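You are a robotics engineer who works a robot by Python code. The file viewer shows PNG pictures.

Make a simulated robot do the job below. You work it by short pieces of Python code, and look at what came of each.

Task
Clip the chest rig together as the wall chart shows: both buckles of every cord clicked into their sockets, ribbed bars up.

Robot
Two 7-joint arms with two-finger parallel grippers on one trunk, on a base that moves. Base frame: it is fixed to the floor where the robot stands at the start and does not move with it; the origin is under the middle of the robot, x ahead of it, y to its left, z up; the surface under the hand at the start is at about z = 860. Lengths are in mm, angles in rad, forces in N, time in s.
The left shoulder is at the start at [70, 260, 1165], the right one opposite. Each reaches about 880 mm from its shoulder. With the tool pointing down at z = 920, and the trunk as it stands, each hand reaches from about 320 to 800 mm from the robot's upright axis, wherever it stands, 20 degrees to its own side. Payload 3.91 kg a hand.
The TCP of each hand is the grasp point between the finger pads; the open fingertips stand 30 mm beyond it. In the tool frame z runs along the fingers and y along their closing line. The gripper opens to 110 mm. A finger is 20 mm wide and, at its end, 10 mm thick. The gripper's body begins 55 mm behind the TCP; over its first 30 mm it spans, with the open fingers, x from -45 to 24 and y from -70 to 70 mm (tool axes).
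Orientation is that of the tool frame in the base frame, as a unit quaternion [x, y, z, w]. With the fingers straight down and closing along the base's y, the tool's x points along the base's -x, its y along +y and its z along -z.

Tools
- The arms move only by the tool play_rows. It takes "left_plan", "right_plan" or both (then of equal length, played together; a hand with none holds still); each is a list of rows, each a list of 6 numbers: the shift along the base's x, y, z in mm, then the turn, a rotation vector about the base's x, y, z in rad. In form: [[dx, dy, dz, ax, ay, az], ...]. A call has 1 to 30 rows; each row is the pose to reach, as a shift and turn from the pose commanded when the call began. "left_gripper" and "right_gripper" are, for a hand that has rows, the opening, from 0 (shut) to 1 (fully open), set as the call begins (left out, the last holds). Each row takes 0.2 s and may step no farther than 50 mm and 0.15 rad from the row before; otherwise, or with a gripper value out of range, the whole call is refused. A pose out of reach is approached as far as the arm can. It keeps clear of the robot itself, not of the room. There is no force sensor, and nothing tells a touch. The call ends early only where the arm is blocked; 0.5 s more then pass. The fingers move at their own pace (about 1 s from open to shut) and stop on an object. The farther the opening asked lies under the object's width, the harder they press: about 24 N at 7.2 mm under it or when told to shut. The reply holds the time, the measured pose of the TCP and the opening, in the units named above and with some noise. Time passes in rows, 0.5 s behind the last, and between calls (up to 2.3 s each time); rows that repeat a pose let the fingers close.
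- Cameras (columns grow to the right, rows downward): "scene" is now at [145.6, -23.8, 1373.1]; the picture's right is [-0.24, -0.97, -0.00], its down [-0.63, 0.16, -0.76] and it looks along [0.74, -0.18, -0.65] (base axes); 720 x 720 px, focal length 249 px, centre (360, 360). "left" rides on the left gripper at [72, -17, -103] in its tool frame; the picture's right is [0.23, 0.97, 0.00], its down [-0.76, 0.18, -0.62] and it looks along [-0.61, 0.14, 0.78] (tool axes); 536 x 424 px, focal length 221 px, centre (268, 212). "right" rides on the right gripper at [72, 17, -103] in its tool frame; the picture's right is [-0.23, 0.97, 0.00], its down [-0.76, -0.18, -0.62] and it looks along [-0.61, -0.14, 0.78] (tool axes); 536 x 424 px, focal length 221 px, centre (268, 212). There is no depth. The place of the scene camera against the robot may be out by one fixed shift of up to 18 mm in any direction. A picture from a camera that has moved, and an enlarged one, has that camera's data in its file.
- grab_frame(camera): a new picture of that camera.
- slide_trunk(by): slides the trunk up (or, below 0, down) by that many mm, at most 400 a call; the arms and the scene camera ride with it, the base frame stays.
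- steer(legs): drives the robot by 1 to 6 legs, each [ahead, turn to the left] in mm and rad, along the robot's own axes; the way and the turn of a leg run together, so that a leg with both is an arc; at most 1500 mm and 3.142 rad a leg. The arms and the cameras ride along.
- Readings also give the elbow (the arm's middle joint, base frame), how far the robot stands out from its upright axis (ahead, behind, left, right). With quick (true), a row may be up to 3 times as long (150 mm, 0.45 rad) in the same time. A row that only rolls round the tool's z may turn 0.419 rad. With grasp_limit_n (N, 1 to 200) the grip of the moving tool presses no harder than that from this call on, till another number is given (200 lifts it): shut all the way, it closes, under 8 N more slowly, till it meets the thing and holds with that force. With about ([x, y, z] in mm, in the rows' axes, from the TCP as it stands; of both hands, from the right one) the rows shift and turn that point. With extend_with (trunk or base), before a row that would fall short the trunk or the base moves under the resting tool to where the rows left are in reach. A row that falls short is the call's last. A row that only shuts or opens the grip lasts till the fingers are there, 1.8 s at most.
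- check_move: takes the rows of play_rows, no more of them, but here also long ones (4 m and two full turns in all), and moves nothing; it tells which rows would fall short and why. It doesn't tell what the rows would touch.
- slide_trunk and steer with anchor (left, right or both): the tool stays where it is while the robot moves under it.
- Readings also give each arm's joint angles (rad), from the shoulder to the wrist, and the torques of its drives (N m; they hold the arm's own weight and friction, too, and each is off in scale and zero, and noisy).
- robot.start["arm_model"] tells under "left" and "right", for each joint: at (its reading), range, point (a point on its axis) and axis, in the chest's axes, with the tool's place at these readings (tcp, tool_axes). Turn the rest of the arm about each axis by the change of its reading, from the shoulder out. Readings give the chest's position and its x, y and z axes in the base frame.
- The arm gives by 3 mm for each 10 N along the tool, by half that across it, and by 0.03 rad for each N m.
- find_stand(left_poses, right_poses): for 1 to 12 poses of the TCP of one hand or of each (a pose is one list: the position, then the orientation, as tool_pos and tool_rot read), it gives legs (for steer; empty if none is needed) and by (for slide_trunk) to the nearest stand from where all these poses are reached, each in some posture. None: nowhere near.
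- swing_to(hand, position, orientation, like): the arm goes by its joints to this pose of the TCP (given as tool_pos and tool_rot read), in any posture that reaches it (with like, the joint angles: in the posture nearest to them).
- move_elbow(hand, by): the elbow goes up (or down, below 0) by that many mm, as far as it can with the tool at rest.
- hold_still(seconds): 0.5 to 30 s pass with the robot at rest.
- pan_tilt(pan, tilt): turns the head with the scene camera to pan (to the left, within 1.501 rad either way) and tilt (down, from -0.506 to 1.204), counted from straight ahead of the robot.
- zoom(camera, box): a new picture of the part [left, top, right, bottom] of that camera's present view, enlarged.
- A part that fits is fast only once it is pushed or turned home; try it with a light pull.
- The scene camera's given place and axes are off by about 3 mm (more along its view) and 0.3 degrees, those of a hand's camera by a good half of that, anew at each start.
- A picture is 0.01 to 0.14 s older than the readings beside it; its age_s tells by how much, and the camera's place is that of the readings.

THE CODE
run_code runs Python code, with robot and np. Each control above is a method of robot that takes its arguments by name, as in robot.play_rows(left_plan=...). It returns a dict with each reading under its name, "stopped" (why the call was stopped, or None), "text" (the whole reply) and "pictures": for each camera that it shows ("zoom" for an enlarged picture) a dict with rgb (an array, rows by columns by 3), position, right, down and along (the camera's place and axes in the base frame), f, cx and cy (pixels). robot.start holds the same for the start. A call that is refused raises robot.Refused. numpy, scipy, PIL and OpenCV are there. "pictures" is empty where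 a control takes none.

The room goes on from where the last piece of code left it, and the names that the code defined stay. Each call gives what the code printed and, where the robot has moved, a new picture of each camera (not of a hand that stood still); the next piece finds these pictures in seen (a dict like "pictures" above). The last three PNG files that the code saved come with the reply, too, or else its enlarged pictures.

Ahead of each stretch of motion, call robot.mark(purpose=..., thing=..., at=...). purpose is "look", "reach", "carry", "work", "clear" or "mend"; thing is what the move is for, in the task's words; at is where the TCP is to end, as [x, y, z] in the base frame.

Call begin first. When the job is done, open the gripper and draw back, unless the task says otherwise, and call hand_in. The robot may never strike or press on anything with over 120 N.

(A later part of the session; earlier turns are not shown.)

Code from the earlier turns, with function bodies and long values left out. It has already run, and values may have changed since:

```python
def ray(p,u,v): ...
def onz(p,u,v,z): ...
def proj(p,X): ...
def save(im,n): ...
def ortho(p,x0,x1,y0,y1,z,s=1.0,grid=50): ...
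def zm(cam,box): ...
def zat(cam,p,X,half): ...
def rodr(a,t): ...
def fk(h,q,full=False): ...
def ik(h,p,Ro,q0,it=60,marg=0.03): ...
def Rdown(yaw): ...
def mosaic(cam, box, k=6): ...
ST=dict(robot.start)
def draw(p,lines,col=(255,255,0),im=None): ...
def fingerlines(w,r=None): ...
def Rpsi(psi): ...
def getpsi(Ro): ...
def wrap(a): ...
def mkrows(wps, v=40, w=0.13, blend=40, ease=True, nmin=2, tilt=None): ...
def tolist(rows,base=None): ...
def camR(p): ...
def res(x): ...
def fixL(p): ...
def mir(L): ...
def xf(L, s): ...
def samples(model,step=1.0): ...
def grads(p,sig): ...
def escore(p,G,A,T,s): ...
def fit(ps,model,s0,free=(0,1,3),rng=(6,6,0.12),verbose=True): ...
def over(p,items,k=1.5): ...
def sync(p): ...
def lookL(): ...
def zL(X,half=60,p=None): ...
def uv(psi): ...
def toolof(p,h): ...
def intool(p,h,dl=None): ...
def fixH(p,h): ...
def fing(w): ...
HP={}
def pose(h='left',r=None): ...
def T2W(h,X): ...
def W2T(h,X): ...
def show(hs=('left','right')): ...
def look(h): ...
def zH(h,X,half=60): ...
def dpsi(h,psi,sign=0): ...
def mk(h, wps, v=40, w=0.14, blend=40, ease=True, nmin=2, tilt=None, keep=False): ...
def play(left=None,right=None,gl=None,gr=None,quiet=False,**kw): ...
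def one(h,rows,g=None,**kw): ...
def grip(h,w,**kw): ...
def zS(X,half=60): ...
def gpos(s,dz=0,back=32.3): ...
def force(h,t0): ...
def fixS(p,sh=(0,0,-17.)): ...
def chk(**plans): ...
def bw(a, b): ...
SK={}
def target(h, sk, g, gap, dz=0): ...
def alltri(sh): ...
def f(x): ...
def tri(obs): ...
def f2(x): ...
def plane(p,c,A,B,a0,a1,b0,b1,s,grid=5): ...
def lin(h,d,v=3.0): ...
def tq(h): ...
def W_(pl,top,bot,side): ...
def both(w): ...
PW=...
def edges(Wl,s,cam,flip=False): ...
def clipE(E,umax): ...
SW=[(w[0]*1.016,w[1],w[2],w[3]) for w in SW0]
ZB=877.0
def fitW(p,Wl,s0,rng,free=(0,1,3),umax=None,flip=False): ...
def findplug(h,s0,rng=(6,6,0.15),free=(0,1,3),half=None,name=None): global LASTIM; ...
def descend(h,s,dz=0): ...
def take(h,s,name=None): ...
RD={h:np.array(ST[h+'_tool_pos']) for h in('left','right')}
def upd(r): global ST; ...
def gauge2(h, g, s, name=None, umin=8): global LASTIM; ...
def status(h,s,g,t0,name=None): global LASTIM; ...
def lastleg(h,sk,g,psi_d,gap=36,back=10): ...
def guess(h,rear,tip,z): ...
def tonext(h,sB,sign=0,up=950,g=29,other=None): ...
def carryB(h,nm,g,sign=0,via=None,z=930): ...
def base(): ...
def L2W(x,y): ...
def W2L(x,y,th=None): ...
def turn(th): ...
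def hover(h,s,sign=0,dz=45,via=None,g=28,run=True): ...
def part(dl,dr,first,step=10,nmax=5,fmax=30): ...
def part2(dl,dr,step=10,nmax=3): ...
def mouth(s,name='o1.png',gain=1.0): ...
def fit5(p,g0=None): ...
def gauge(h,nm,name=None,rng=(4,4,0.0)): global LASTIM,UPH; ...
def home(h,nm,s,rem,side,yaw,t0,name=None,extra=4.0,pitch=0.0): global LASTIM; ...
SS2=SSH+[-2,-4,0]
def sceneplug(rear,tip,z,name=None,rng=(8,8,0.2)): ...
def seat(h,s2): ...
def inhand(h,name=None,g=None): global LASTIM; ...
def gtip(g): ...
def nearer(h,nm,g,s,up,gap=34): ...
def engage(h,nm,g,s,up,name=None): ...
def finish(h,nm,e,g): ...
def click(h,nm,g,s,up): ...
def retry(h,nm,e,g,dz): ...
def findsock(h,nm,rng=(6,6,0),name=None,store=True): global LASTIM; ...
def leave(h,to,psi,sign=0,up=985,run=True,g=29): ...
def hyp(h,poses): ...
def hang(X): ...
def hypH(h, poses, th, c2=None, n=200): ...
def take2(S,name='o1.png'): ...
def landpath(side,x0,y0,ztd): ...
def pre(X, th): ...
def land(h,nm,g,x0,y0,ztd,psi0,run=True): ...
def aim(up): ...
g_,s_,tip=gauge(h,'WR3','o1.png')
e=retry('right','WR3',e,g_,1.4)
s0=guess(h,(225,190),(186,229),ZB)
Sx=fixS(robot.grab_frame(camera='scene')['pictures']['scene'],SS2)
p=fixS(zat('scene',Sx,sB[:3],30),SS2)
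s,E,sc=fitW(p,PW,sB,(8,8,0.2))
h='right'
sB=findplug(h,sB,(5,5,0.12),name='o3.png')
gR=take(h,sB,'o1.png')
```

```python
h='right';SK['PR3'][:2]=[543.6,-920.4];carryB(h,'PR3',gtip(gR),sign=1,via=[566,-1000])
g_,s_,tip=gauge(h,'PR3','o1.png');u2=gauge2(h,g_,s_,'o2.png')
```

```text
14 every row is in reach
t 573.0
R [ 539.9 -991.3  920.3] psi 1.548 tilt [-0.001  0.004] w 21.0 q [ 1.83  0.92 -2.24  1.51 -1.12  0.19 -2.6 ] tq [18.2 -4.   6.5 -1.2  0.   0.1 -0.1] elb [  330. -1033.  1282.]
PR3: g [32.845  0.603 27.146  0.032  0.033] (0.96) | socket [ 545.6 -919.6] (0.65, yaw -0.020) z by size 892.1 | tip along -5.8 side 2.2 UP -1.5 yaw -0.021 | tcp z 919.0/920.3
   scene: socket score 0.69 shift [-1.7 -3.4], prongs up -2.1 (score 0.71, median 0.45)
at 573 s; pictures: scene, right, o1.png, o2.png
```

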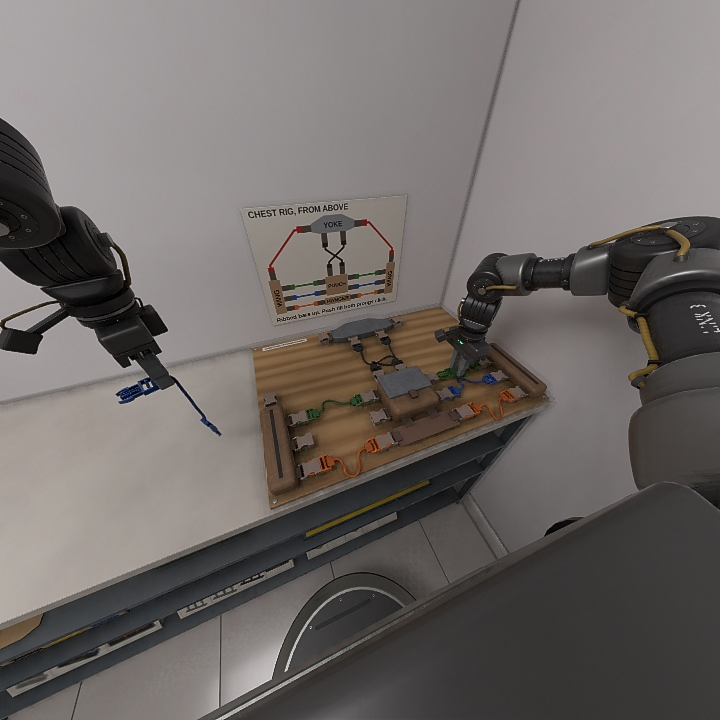

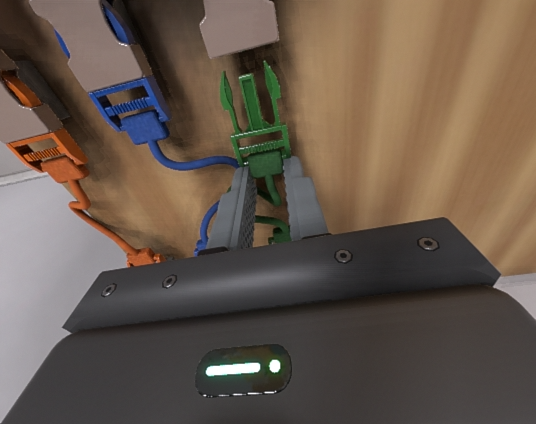

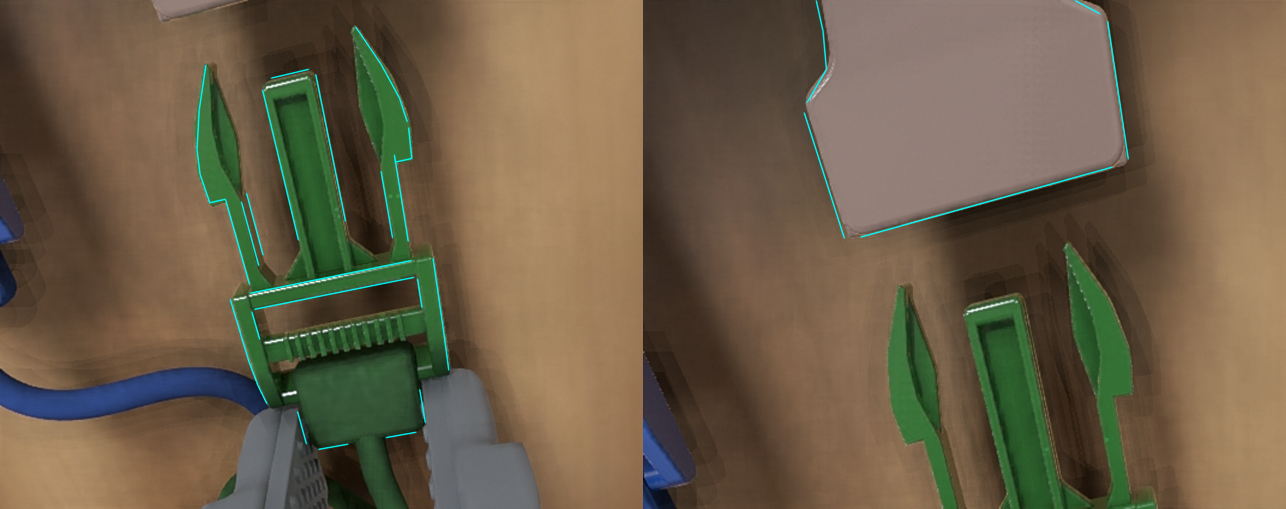

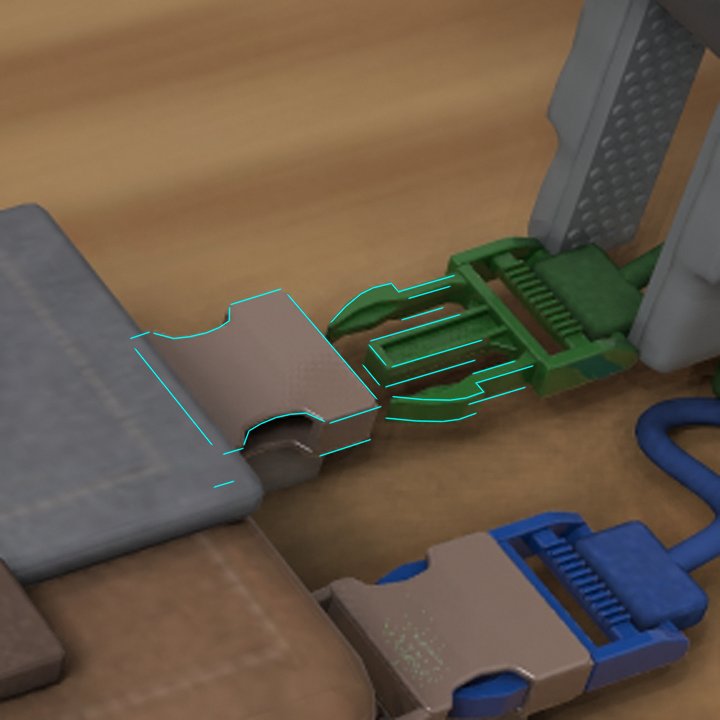

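```python
e=click('right','PR3',g_,s_,-2.0)
```

```text
left to go 27.7 side -1.0 yaw 0.014 force along 0.5 up 1.1 tcp z 921.5/921.2
   PR3: press 11.3 N, pull -2.8 N, came back 0.2 mm; tcp z 920.1
at 577 s; pictures: scene, right, o1.png
```

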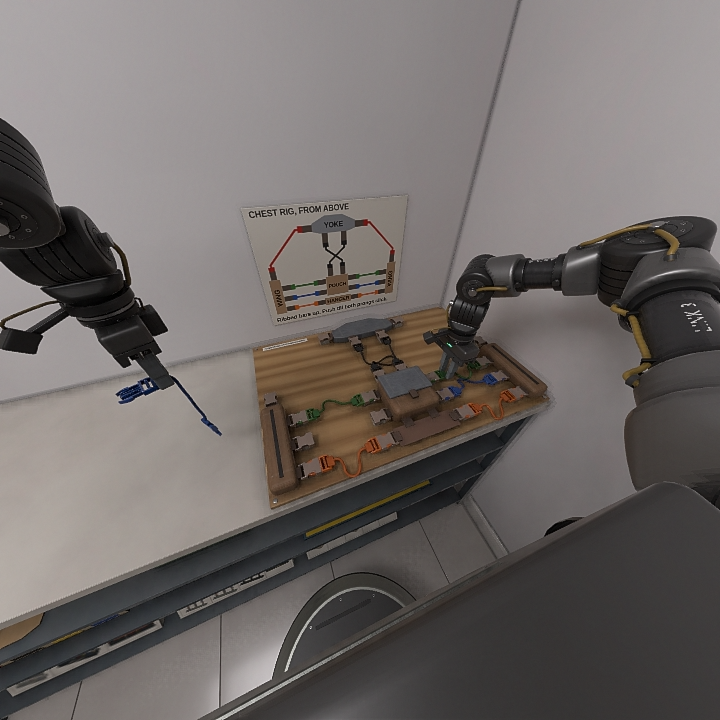

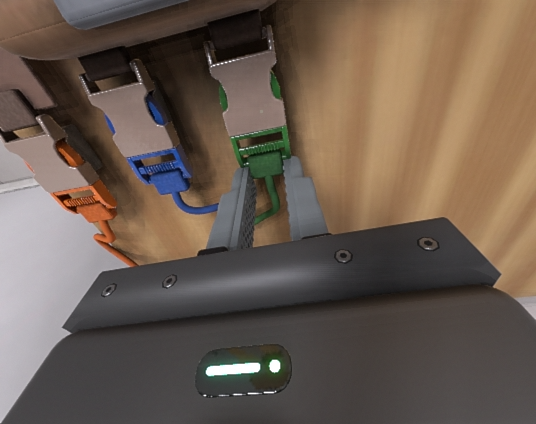

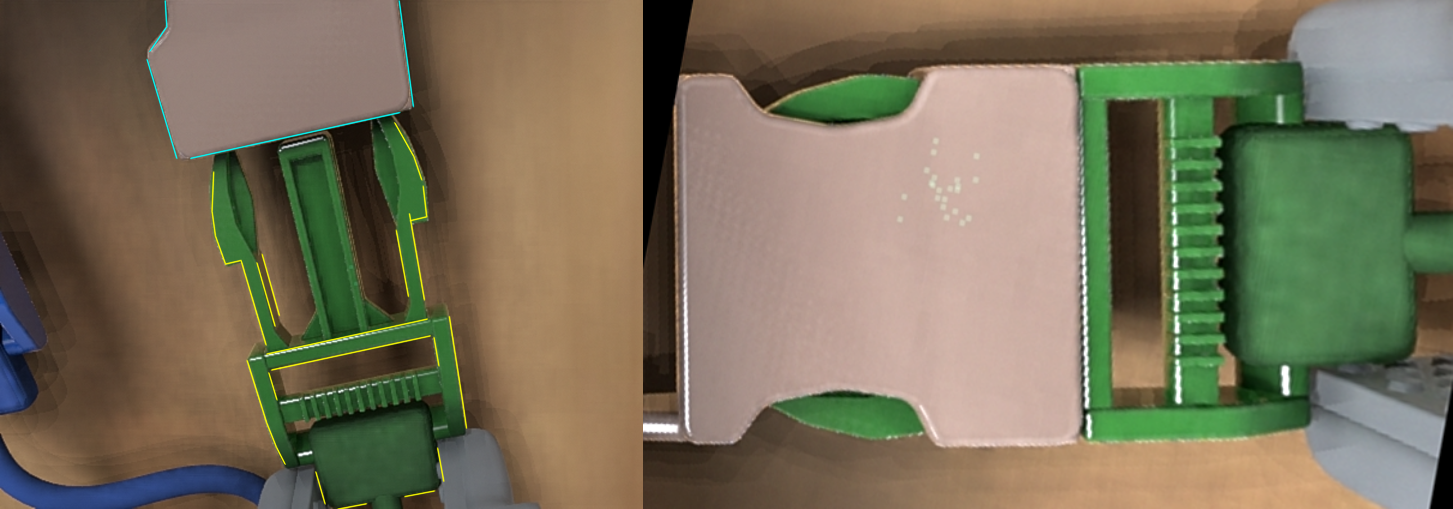

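```python
look('left');look('right');TH=-0.31
XL,a=pre([611,-650,1130],TH);print(XL,a)
XR=np.r_[L2W(560,-310),1030];print(XR)
def plans():
    p0,R0=pose('right');b=p0-3*R0[:,0]
    return mk('left',[[*XL,dpsi('left',2.64+a)]],v=12,w=0.06),mk('right',[[b[0],b[1],985,0,20],[*XR,-2.3]],blend=25,w=0.145)
rl,rr=plans();print(len(rl),len(rr))
if chk(left=rl,right=rr):
    robot.mark(purpose='clear',thing='green buckle clicked into the pouch',at=list(XR))
    grip('right',29,quiet=True);look('right');rl,rr=plans()
    robot.mark(purpose='carry',thing='blue cord to the left corridor',at=[611,-650,1130])
    play(rl,rr,quiet=True);turn(TH);show()
    save(hang(pose('left')[0][:2]+13*uv(-0.5)[0][:2]),'o1.png')
    save(zS([520,-990,885],70)['rgb'],'o2.png')
```

```text
[ 637.26  -504.221 1130.   ] 0.25186663744864124
[ 589.443 -815.413 1030.   ]
18 21
21 every row is in reach
base (array([  45.5, -476.2]), np.float64(-0.3097334225906326)) None
L [ 609.4 -647.4 1131.6] psi 2.640 tilt [-0.002 -0.001] w 21.2 q [ 2.08 -0.18 -2.08  1.03 -1.33  0.73  2.54] tq [26.6  5.7  2.2 -7.5 -0.5 -0.3 -0.2] elb [ 478. -437. 1400.]
R [ 488.3 -940.7 1030.5] psi -0.985 tilt [-0.002  0.001] w 29.1 q [ 1.98  0.6  -2.1   1.61 -1.27  0.32  0.08] tq [21.8 -2.9  6.8 -0.9  0.  -0.  -0. ] elb [  270. -1017.  1348.]
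at 590 s; pictures: scene, right, left, o1.png, o2.png
```

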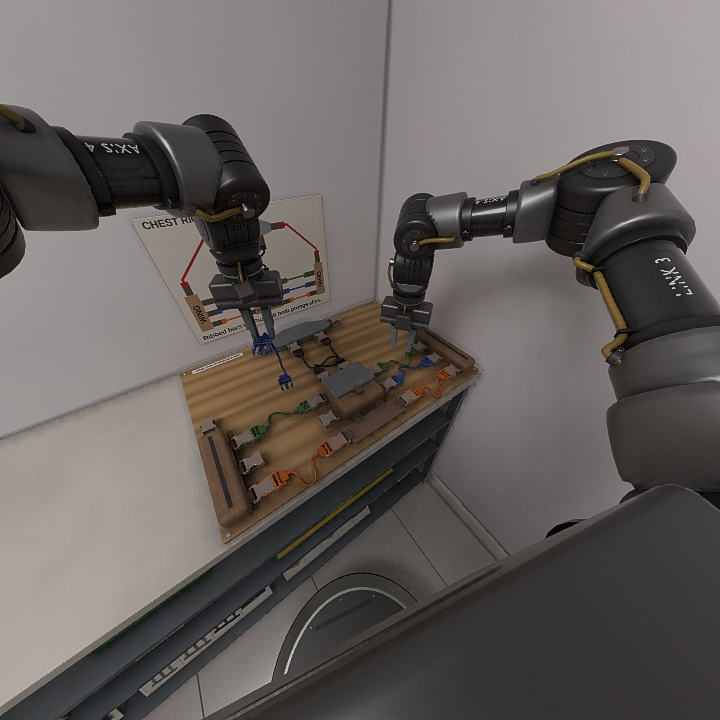

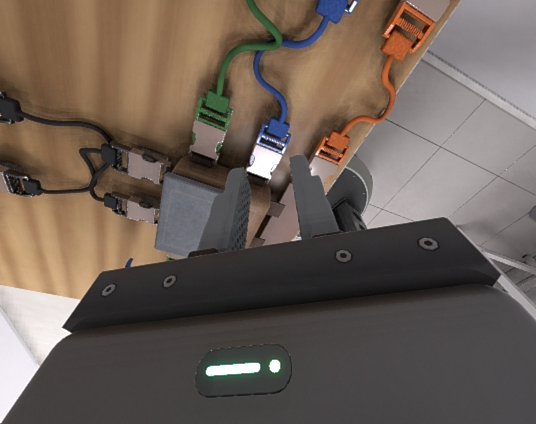

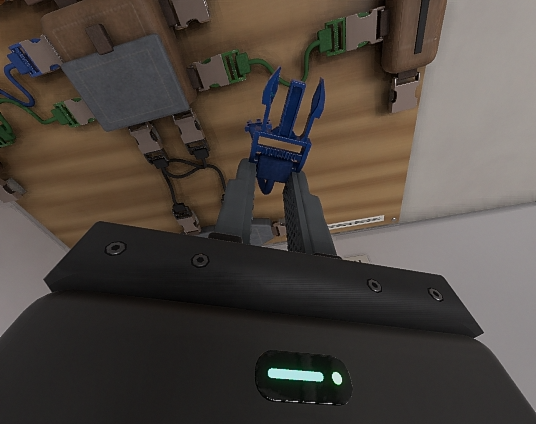

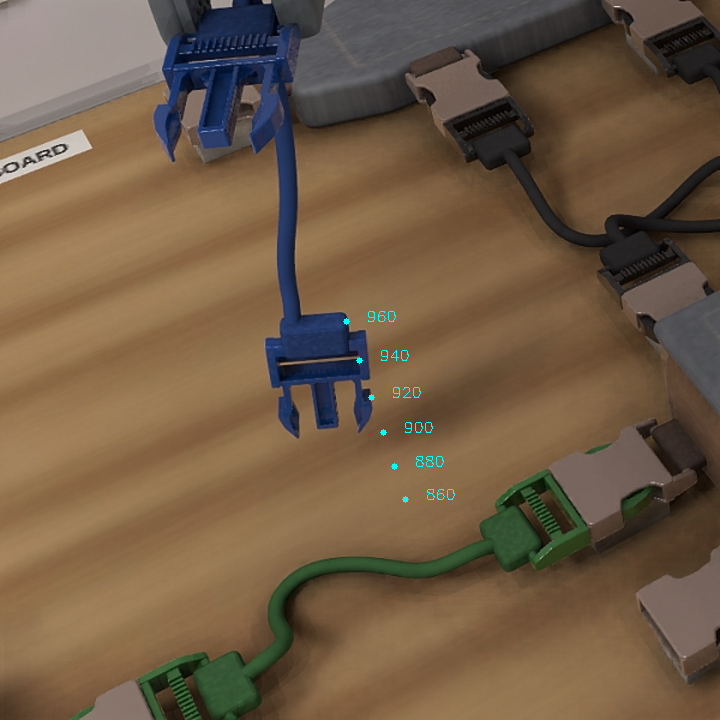

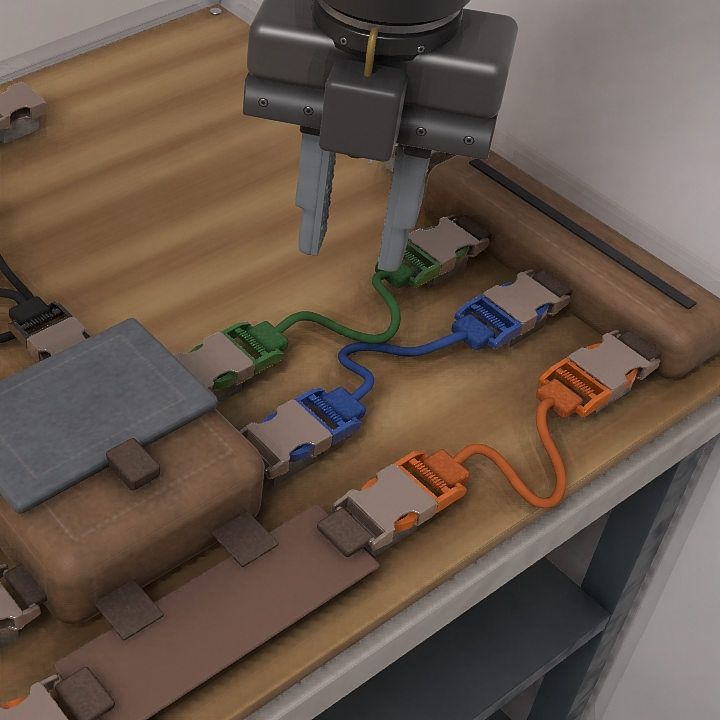

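```python
h='left';look(h);gL=inhand(h)
SK['WL2'][:2]=[496,-538.8]
g=gtip(gL);g[2]+=0.0;d0=dpsi(h,2.66);d=d0+wrap(SK['WL2'][3]+g[3]-2.66);LL=lastleg(h,SK['WL2'],g,d);x0,y0,ztd=639,-661,1091
W=[[x0-3,y0+1,ztd+22,d0,6],[x0,y0,ztd+7,d0,4],[x0-5,y0+3,ztd-9,d0+.02*(d-d0),4],[x0-49,y0+24,ztd-26,d0+.18*(d-d0),13],[x0-94,y0+38,ztd-58,d0+.45*(d-d0),17],[505,-620,ztd-112,d0+.8*(d-d0),20]]
rows=mk(h,W+LL,v=20,blend=[8,4,8,20,20,20,6,4])
if chk(left=rows):
    robot.mark(purpose='carry',thing='blue cord to its wing socket, laying its free buckle down ribs up',at=list(target(h,SK['WL2'],g,36)[0]))
    one(h,rows)
    g_,s_,tip=gauge(h,'WL2','o1.png');u2=gauge2(h,g_,s_,'o2.png')
    save(zS([570,-630,885],60)['rgb'],'o3.png')
```

```text
left in hand [31.715  0.152 23.953  0.006 -0.037] score 1.23
34 every row is in reach
t 606.1
L [ 494.9 -609.4  916.4] psi 1.543 tilt [0.004 0.004] w 21.2 q [ 1.82 -0.08 -2.15  1.7  -0.96  0.18  2.04] tq [24.3  3.3  4.2 -3.9 -0.3 -0.2 -0.2] elb [ 527. -411. 1308.]
WL2: g [31.747 -0.147 23.821 -0.007 -0.036] (1.09) | socket [ 496.1 -540.1] (0.67, yaw -0.011) z by size 893.5 | tip along -6.3 side -0.3 UP 0.2 yaw 0.010 | tcp z 916.2/916.4
   scene: socket score 1.03 shift [-1.4 -1.4], prongs up -1.2 (score 0.90, median 0.43)
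at 606 s; pictures: scene, left, o1.png, o2.png, o3.png
```

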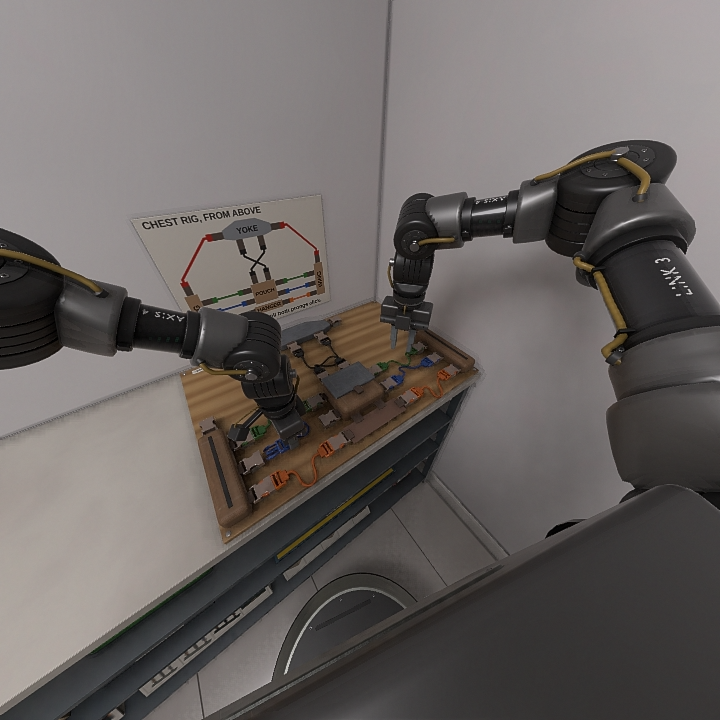

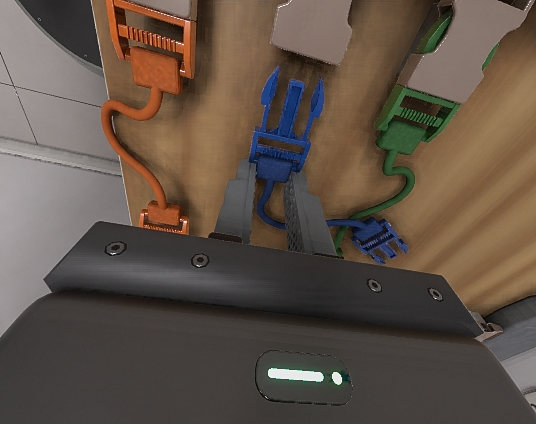

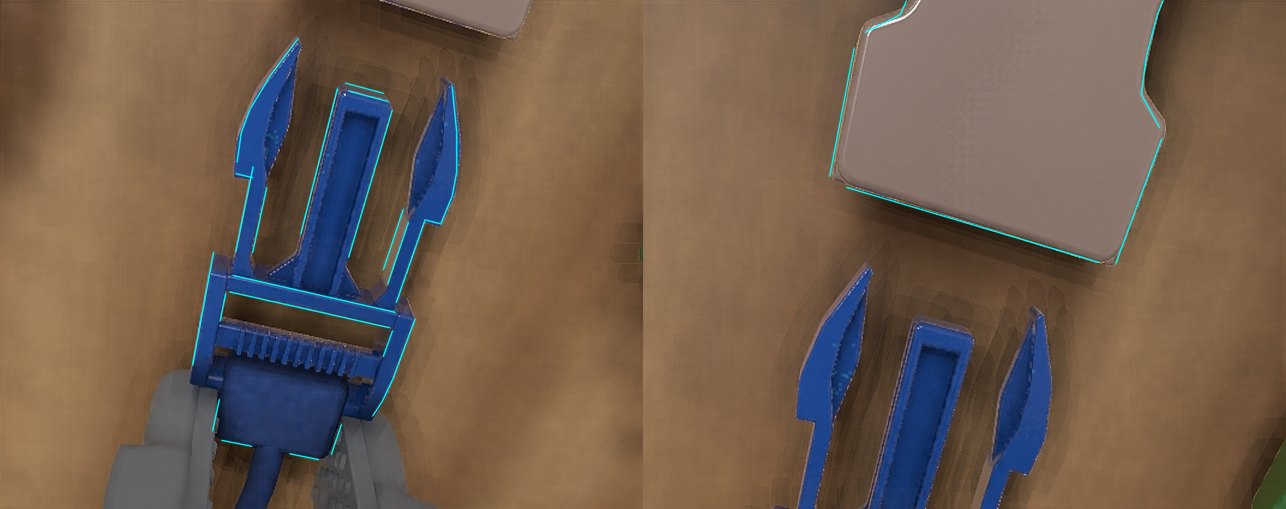

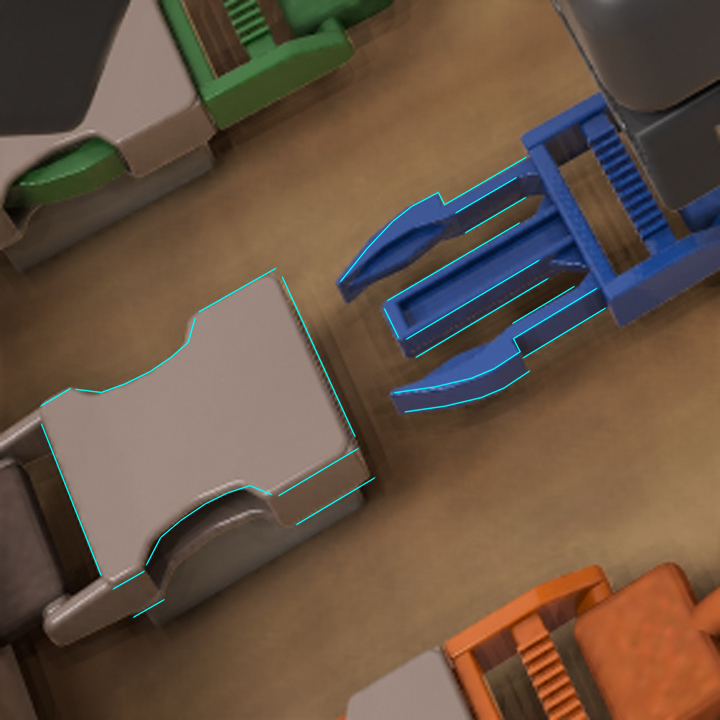

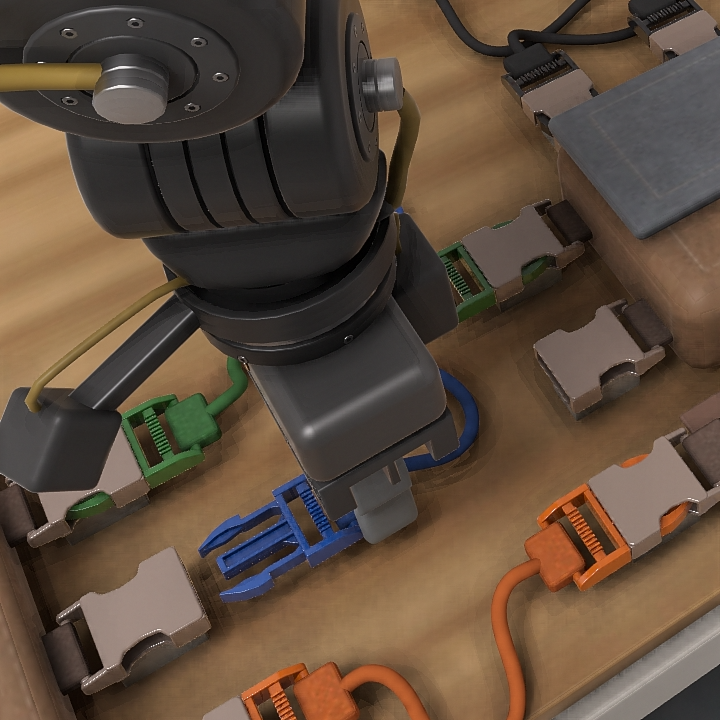

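```python
sB=findplug('left',guess('left',(366,222),(397,258),ZB),(10,10,0.3),name='o3.png')
e=click('left','WL2',g_,s_,-1.6)
```

```text
length 61.86443118677614
buckle [ 607.495 -660.451  877.      -0.579] score 0.86 | free: z 877.3 pitch -0.02 roll -0.01 score 0.89
   left to go 26.2 side 0.1 yaw 0.001 force along -0.2 up 0.2 tcp z 915.7/915.2
   WL2: press 6.0 N, pull -6.6 N, came back 0.4 mm; tcp z 919.1
at 610 s; pictures: scene, left, o3.png, o1.png
```

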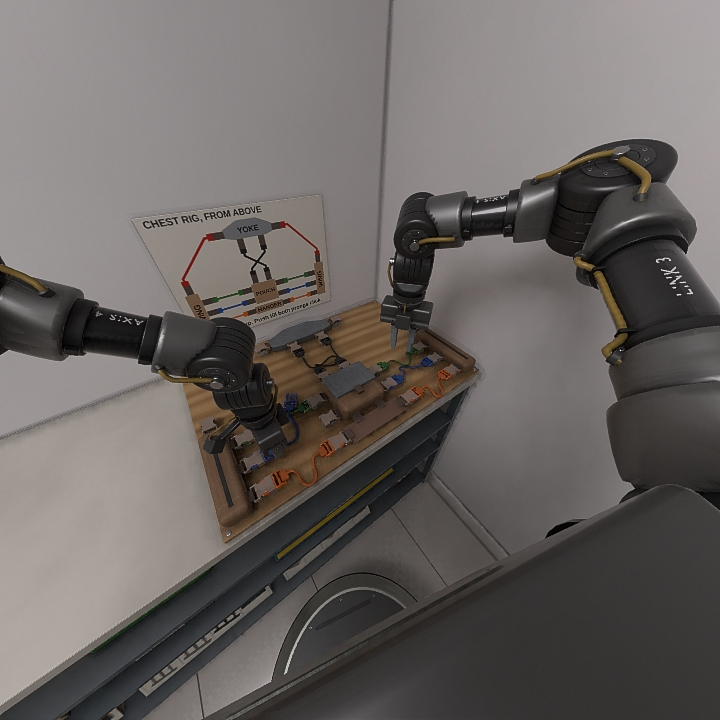

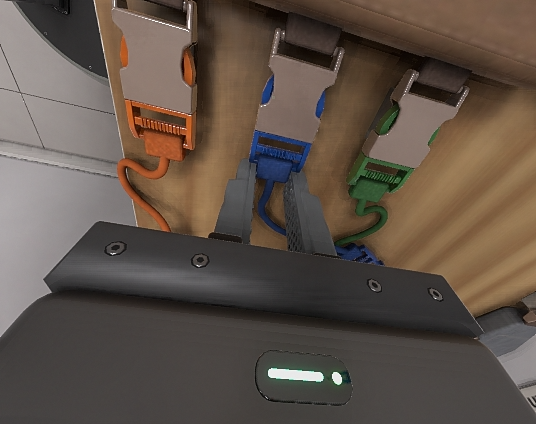

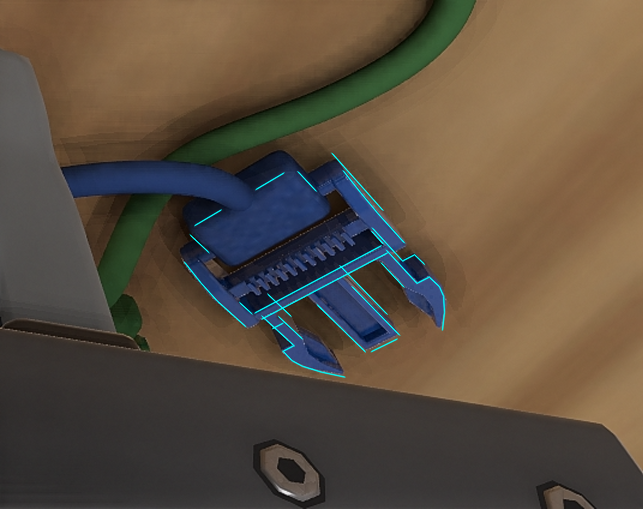

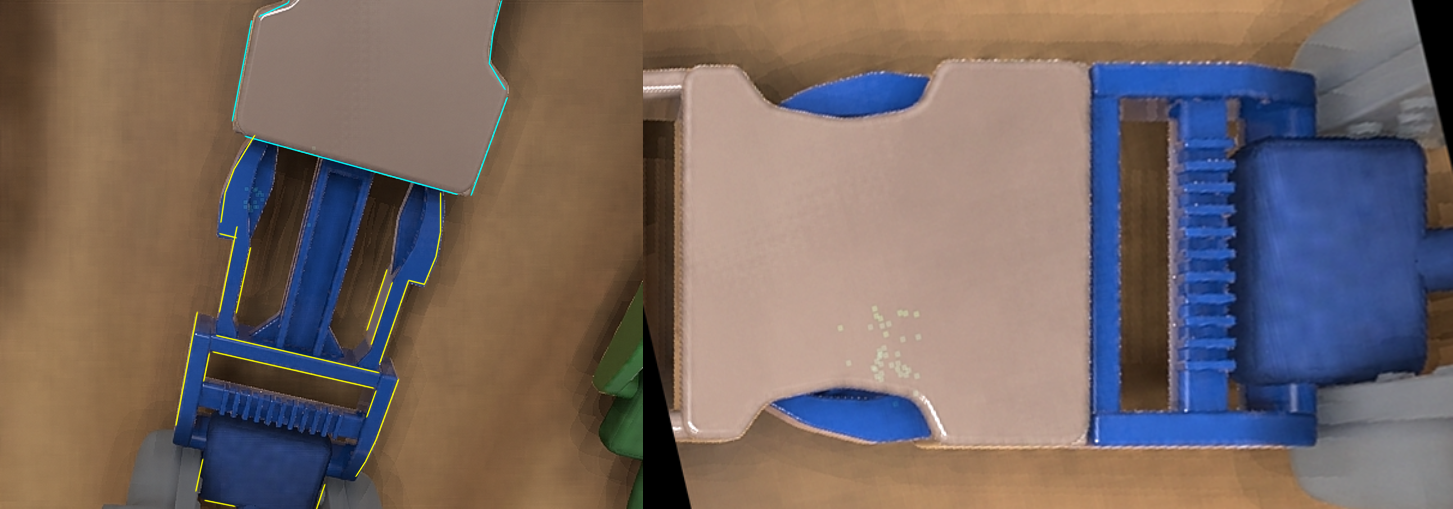

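```python
Sx=fixS(robot.grab_frame(camera='scene')['pictures']['scene'],SS2)
p=fixS(zat('scene',Sx,[585,-650,880],30),SS2)
s,E,sc=fitW(p,PW,sB,(10,10,0.3));print(s[:4],sc)
g3,E3,sc3=fitW(p,SW,SK['PL3'],(6,6,0),(0,1));print('PL3',g3[:4],SK['PL3'])
G=gpos(s,0,35);Rt=Rpsi(s[3])
save(over(p,[(E,s),([G+np.array(L)@Rt.T for L in fing(28)],None)],1.3),'o1.png')
save(ortho(p,520,660,-720,-580,ZB+3,6,grid=20),'o2.png')
```

```text
[ 605.954 -661.463  877.      -0.596] 0.9056377535897145
PL3 [ 555.074 -692.972  893.5     -1.608] [ 553.88  -691.812  893.5     -1.614]
at 610 s; pictures: o1.png, o2.png
```

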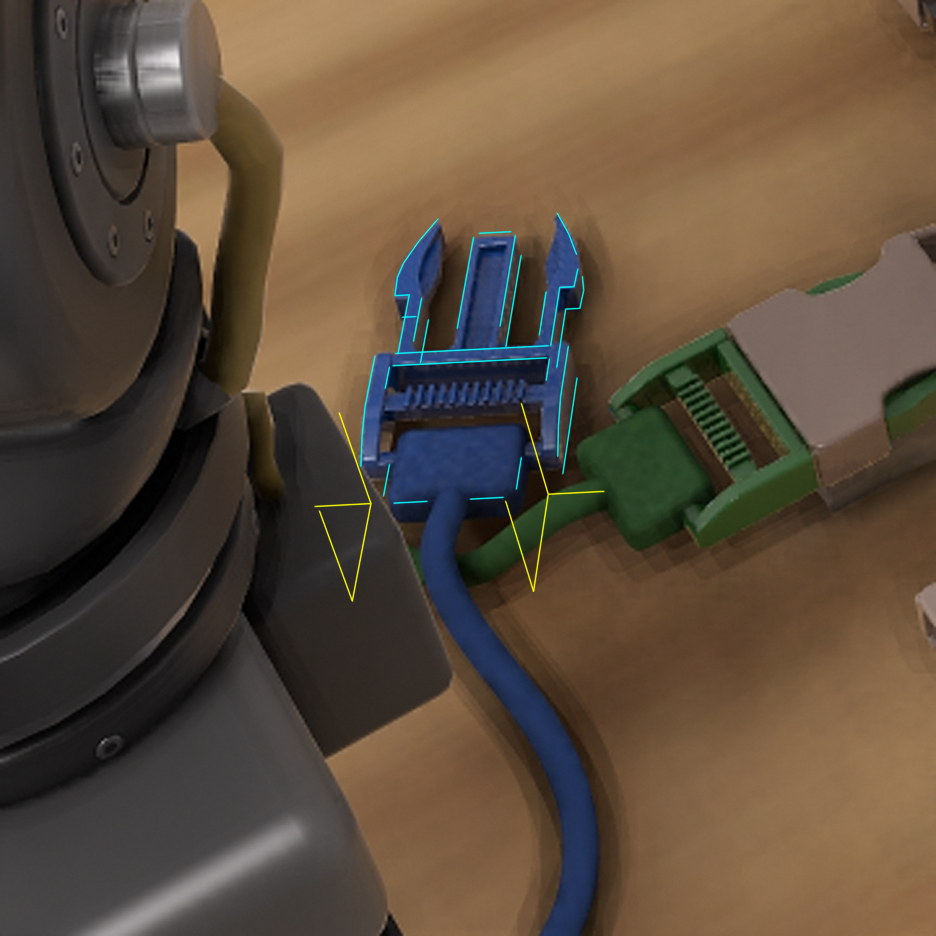

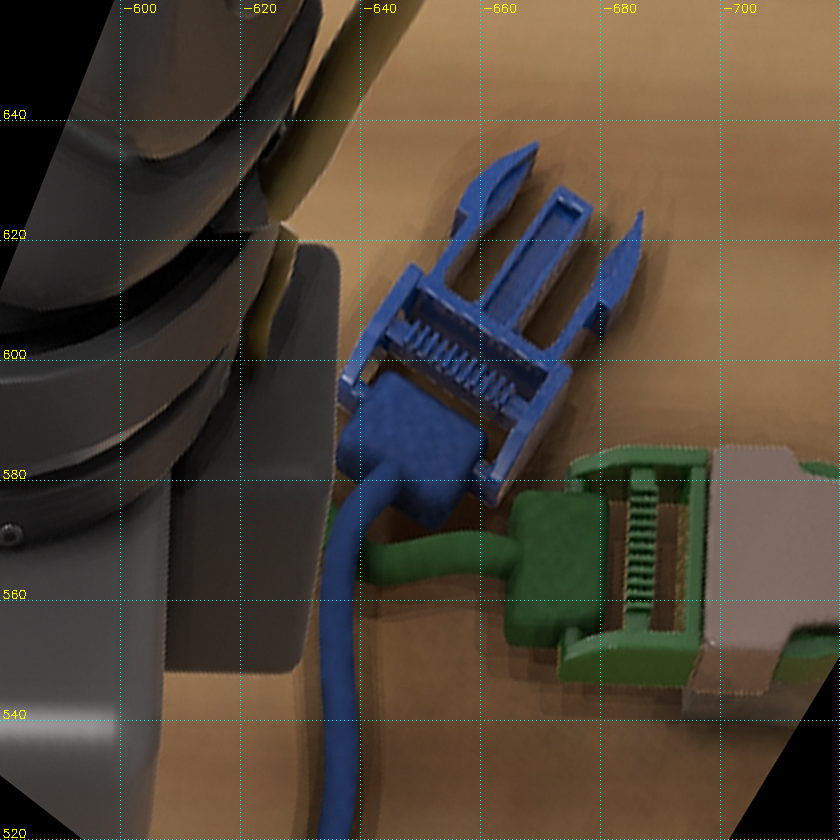

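```python
h='left';sB=np.array([606.5,-660.8,ZB,-0.59])
robot.mark(purpose='reach',thing='second buckle of the blue cord',at=list(gpos(sB,0,2)))
grip(h,38,quiet=True);look(h)
p0,R0=pose(h);G=gpos(sB,38,2);d=dpsi(h,sB[3],-1);b=p0-3*R0[:,0]
rows=mk(h,[[b[0],b[1],950,0,18],[*G[:2],950,d*0.93],[*G,d]],blend=18,w=0.145)
if chk(left=rows):
    one(h,rows);look(h)
    sB=findplug(h,sB,(6,6,0.12),name='o1.png')
    G=gpos(sB,0,2);Rt=Rpsi(sB[3]);p=zH(h,sB[:3],85)
    save(over(p,[([G+np.array(L)@Rt.T for L in fing(38)],None)],1.5),'o2.png')
```

```text
18 every row is in reach
t 614.7
L [ 605.1 -661.   941.5] psi -0.593 tilt [-0.002 -0.001] w 37.7 q [ 1.8  -0.2  -2.23  1.12 -1.    0.49 -0.47] tq [27.2  3.4  2.3 -5.8 -0.4 -0.4 -0.1] elb [ 506. -449. 1296.]
buckle [ 606.692 -660.697  877.      -0.584] score 1.04 | free: z 877.3 pitch -0.03 roll -0.00 score 1.07
at 615 s; pictures: scene, left, o1.png, o2.png
```

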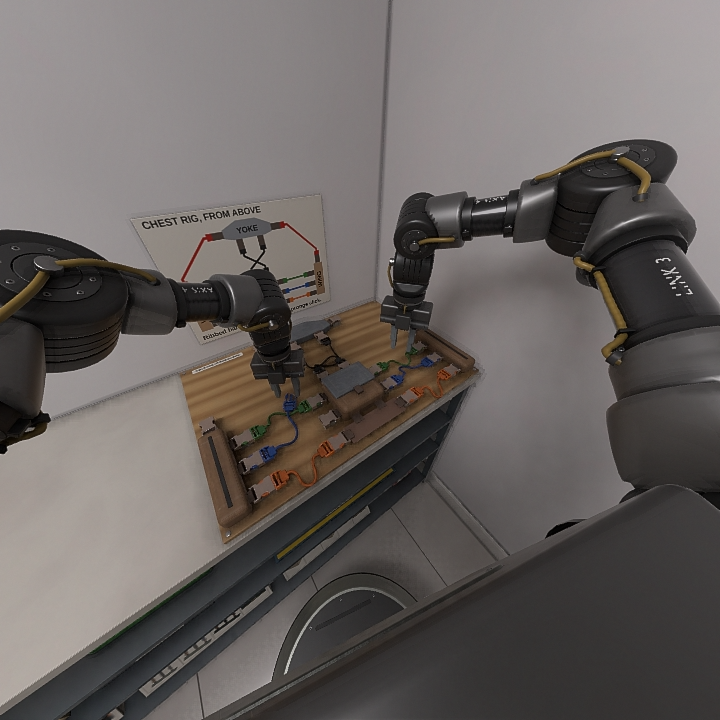

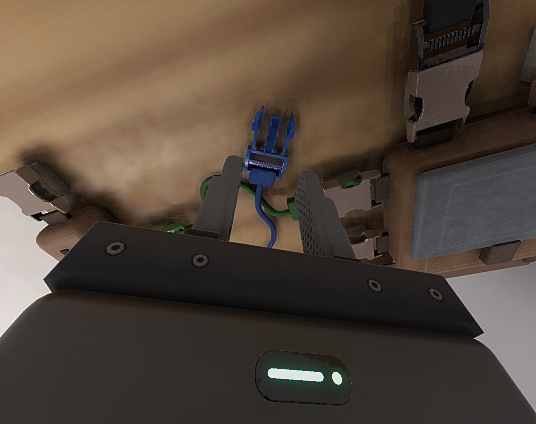

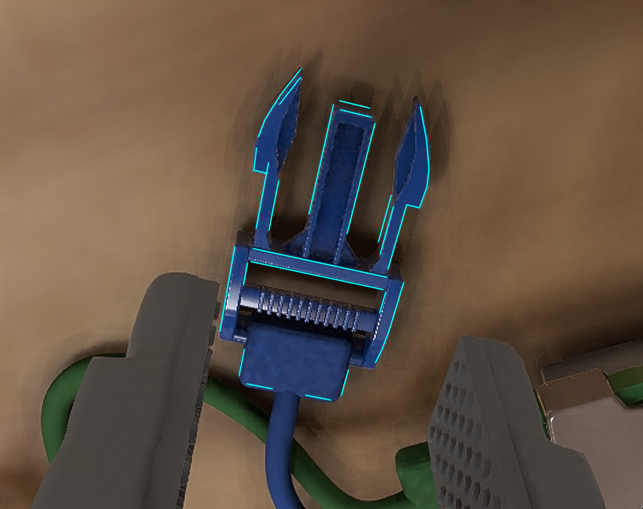

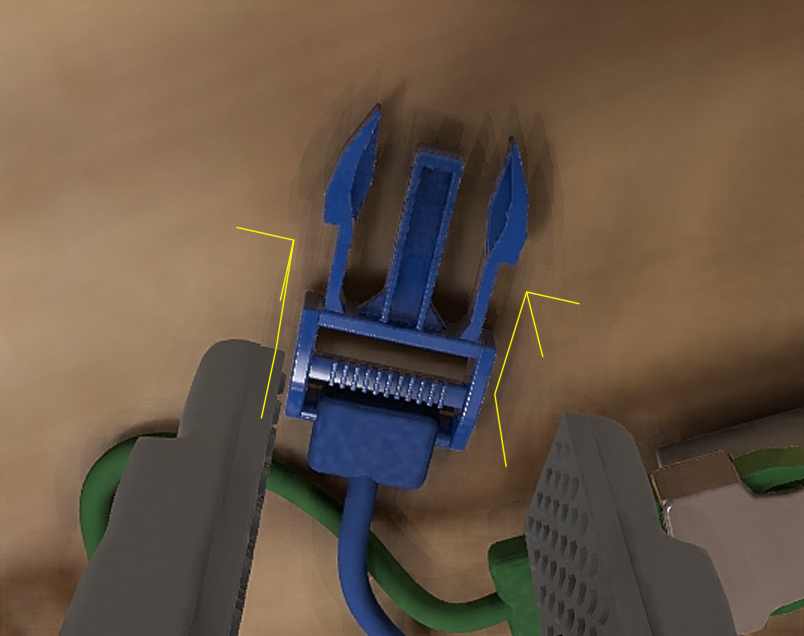

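```python
h='left';G=gpos(sB,0.3,2);d=dpsi(h,sB[3])
one(h,mk(h,[[G[0],G[1],G[2]+20,d,14],[*G,d,9]],blend=8),quiet=True);look(h)
print('at bottom',pose(h)[0],RD[h],G)
assert pose(h)[0][2]<G[2]+2.2
sN=np.array([623,-659,ZB,-0.72]);robot.mark(purpose='carry',thing='second blue buckle, clear of the green row',at=list(gpos(sN,0,2)))
grip(h,29,quiet=True);print('w',ST['left_grip_width']);look(h)
G1=gpos(sN,0.3,2);p0=pose(h)[0];G1[2]=p0[2]
one(h,mk(h,[[*G1,dpsi(h,sN[3])]],v=6,nmin=3),quiet=True)
robot.mark(purpose='reach',thing='tab of the second blue buckle',at=list(gpos(sN)))
grip(h,37,quiet=True);look(h)
p=zH(h,sN[:3],70);s2,E,sc=fitW(p,PW,sN,(5,5,0.12));print(s2[:4],sc,W2T(h,s2[:3]));a=over(p,[(E,s2)],1.2)
G2=gpos(s2,0,34);G2[2]=pose(h)[0][2]
assert abs(W2T(h,s2[:3])[1])<2.5 and sc>0.6
one(h,mk(h,[[*G2,dpsi(h,s2[3])]],v=9),quiet=True);look(h)
p=zH(h,s2[:3],90);s2,E,sc=fitW(p,PW,s2,(3,3,0.08));print(s2[:4],sc,W2T(h,s2[:3]))
save(np.hstack([a,over(p,[(E,s2),([T2W(h,L) for L in fing(ST[h+'_grip_width'])],None)],1.2)]),'o1.png')
save(zS([595,-645,885],32)['rgb'],'o2.png')
```

```text
at bottom [ 607.21 -658.39  902.51] [ 606.8 -658.7  902.8] [ 605.023 -659.594  904.   ]
w 32.5
[ 621.198 -658.361  877.      -0.71 ] 0.9850101425849142 [ 0.754  0.233 26.112]
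[ 621.645 -657.469  877.      -0.726] 1.1402313196481475 [35.106 -1.198 25.516]
at 621 s; pictures: scene, left, o1.png, o2.png
```

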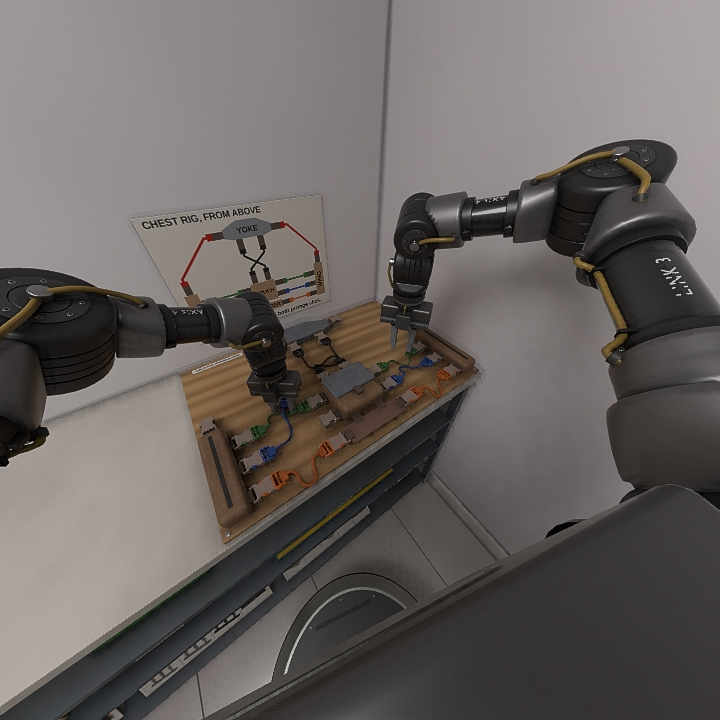

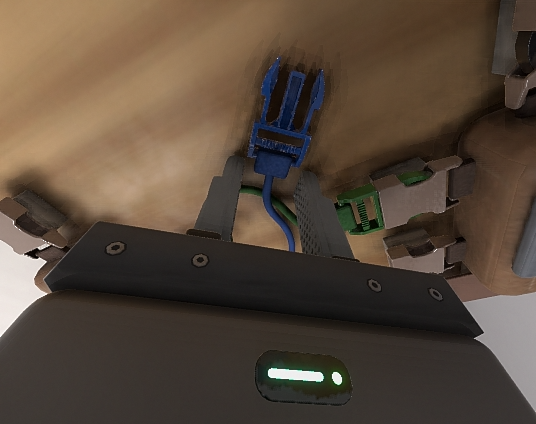

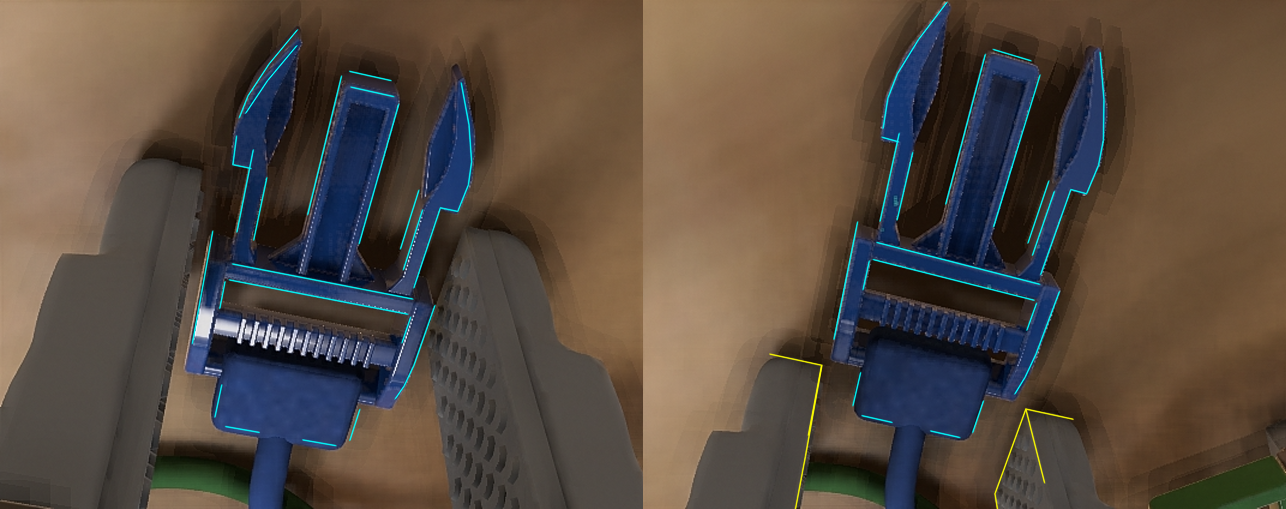

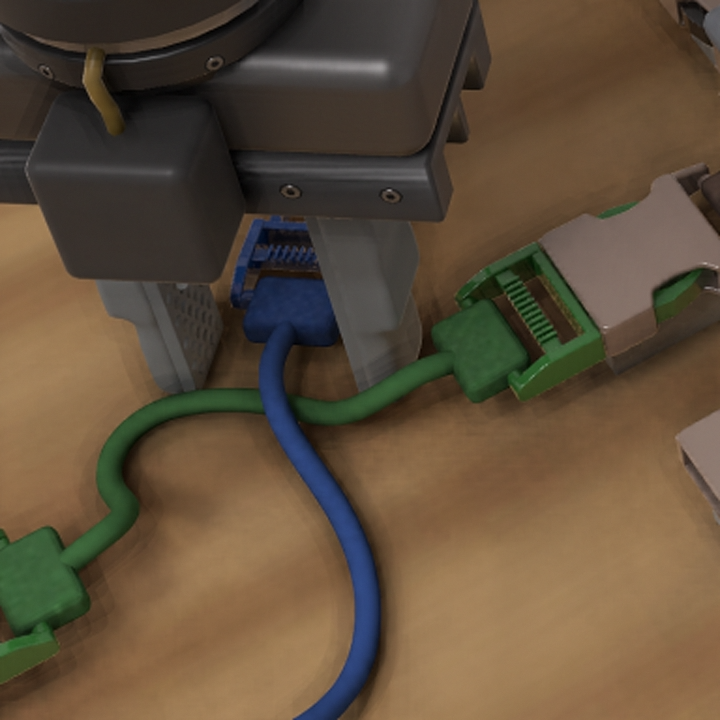

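```python
h='left';seat(h,s2);gL=inhand(h)
SK['PL2'][:2]=[488.4,-689]
g=gtip(gL);d=dpsi(h,SK['PL2'][3]+g[3],-1);LL=lastleg(h,SK['PL2'],g,d,back=8);p0=pose(h)[0];Q=LL[1]
rows=mk(h,[[p0[0],p0[1],938,0.03*d,14],[545,-622,946,0.6*d,22],[Q[0],Q[1],Q[2]+12,d,16]]+LL[1:],v=22,blend=[14,20,10,4])
assert chk(left=rows)
robot.mark(purpose='carry',thing='second buckle of the blue cord to the pouch',at=list(target(h,SK['PL2'],g,36)[0]))
one(h,rows)
g_,s_,tip=gauge(h,'PL2','o1.png');u2=gauge2(h,g_,s_,'o2.png')
```

```text
gripped w 21.0
left in hand [32.365  0.177 26.047  0.01   0.021] score 1.17
15 every row is in reach
t 625.4
L [ 491.9 -620.   920.4] psi -1.593 tilt [-0.006  0.003] w 21.0 q [ 1.82 -0.09 -2.13  1.68 -0.97  0.19 -1.1 ] tq [23.9  2.8  4.4 -4.2 -0.4 -0.4 -0.2] elb [ 525. -417. 1308.]
PL2: g [32.168  0.084 26.714 -0.001  0.035] (1.14) | socket [ 488.5 -689.6] (0.63, yaw 0.022) z by size 893.6 | tip along -6.0 side 2.1 UP -0.8 yaw 0.012 | tcp z 920.3/920.4
   scene: socket score 1.13 shift [-2.9 -3.6], prongs up -0.6 (score 0.77, median 0.44)
at 625 s; pictures: scene, left, o1.png, o2.png
```

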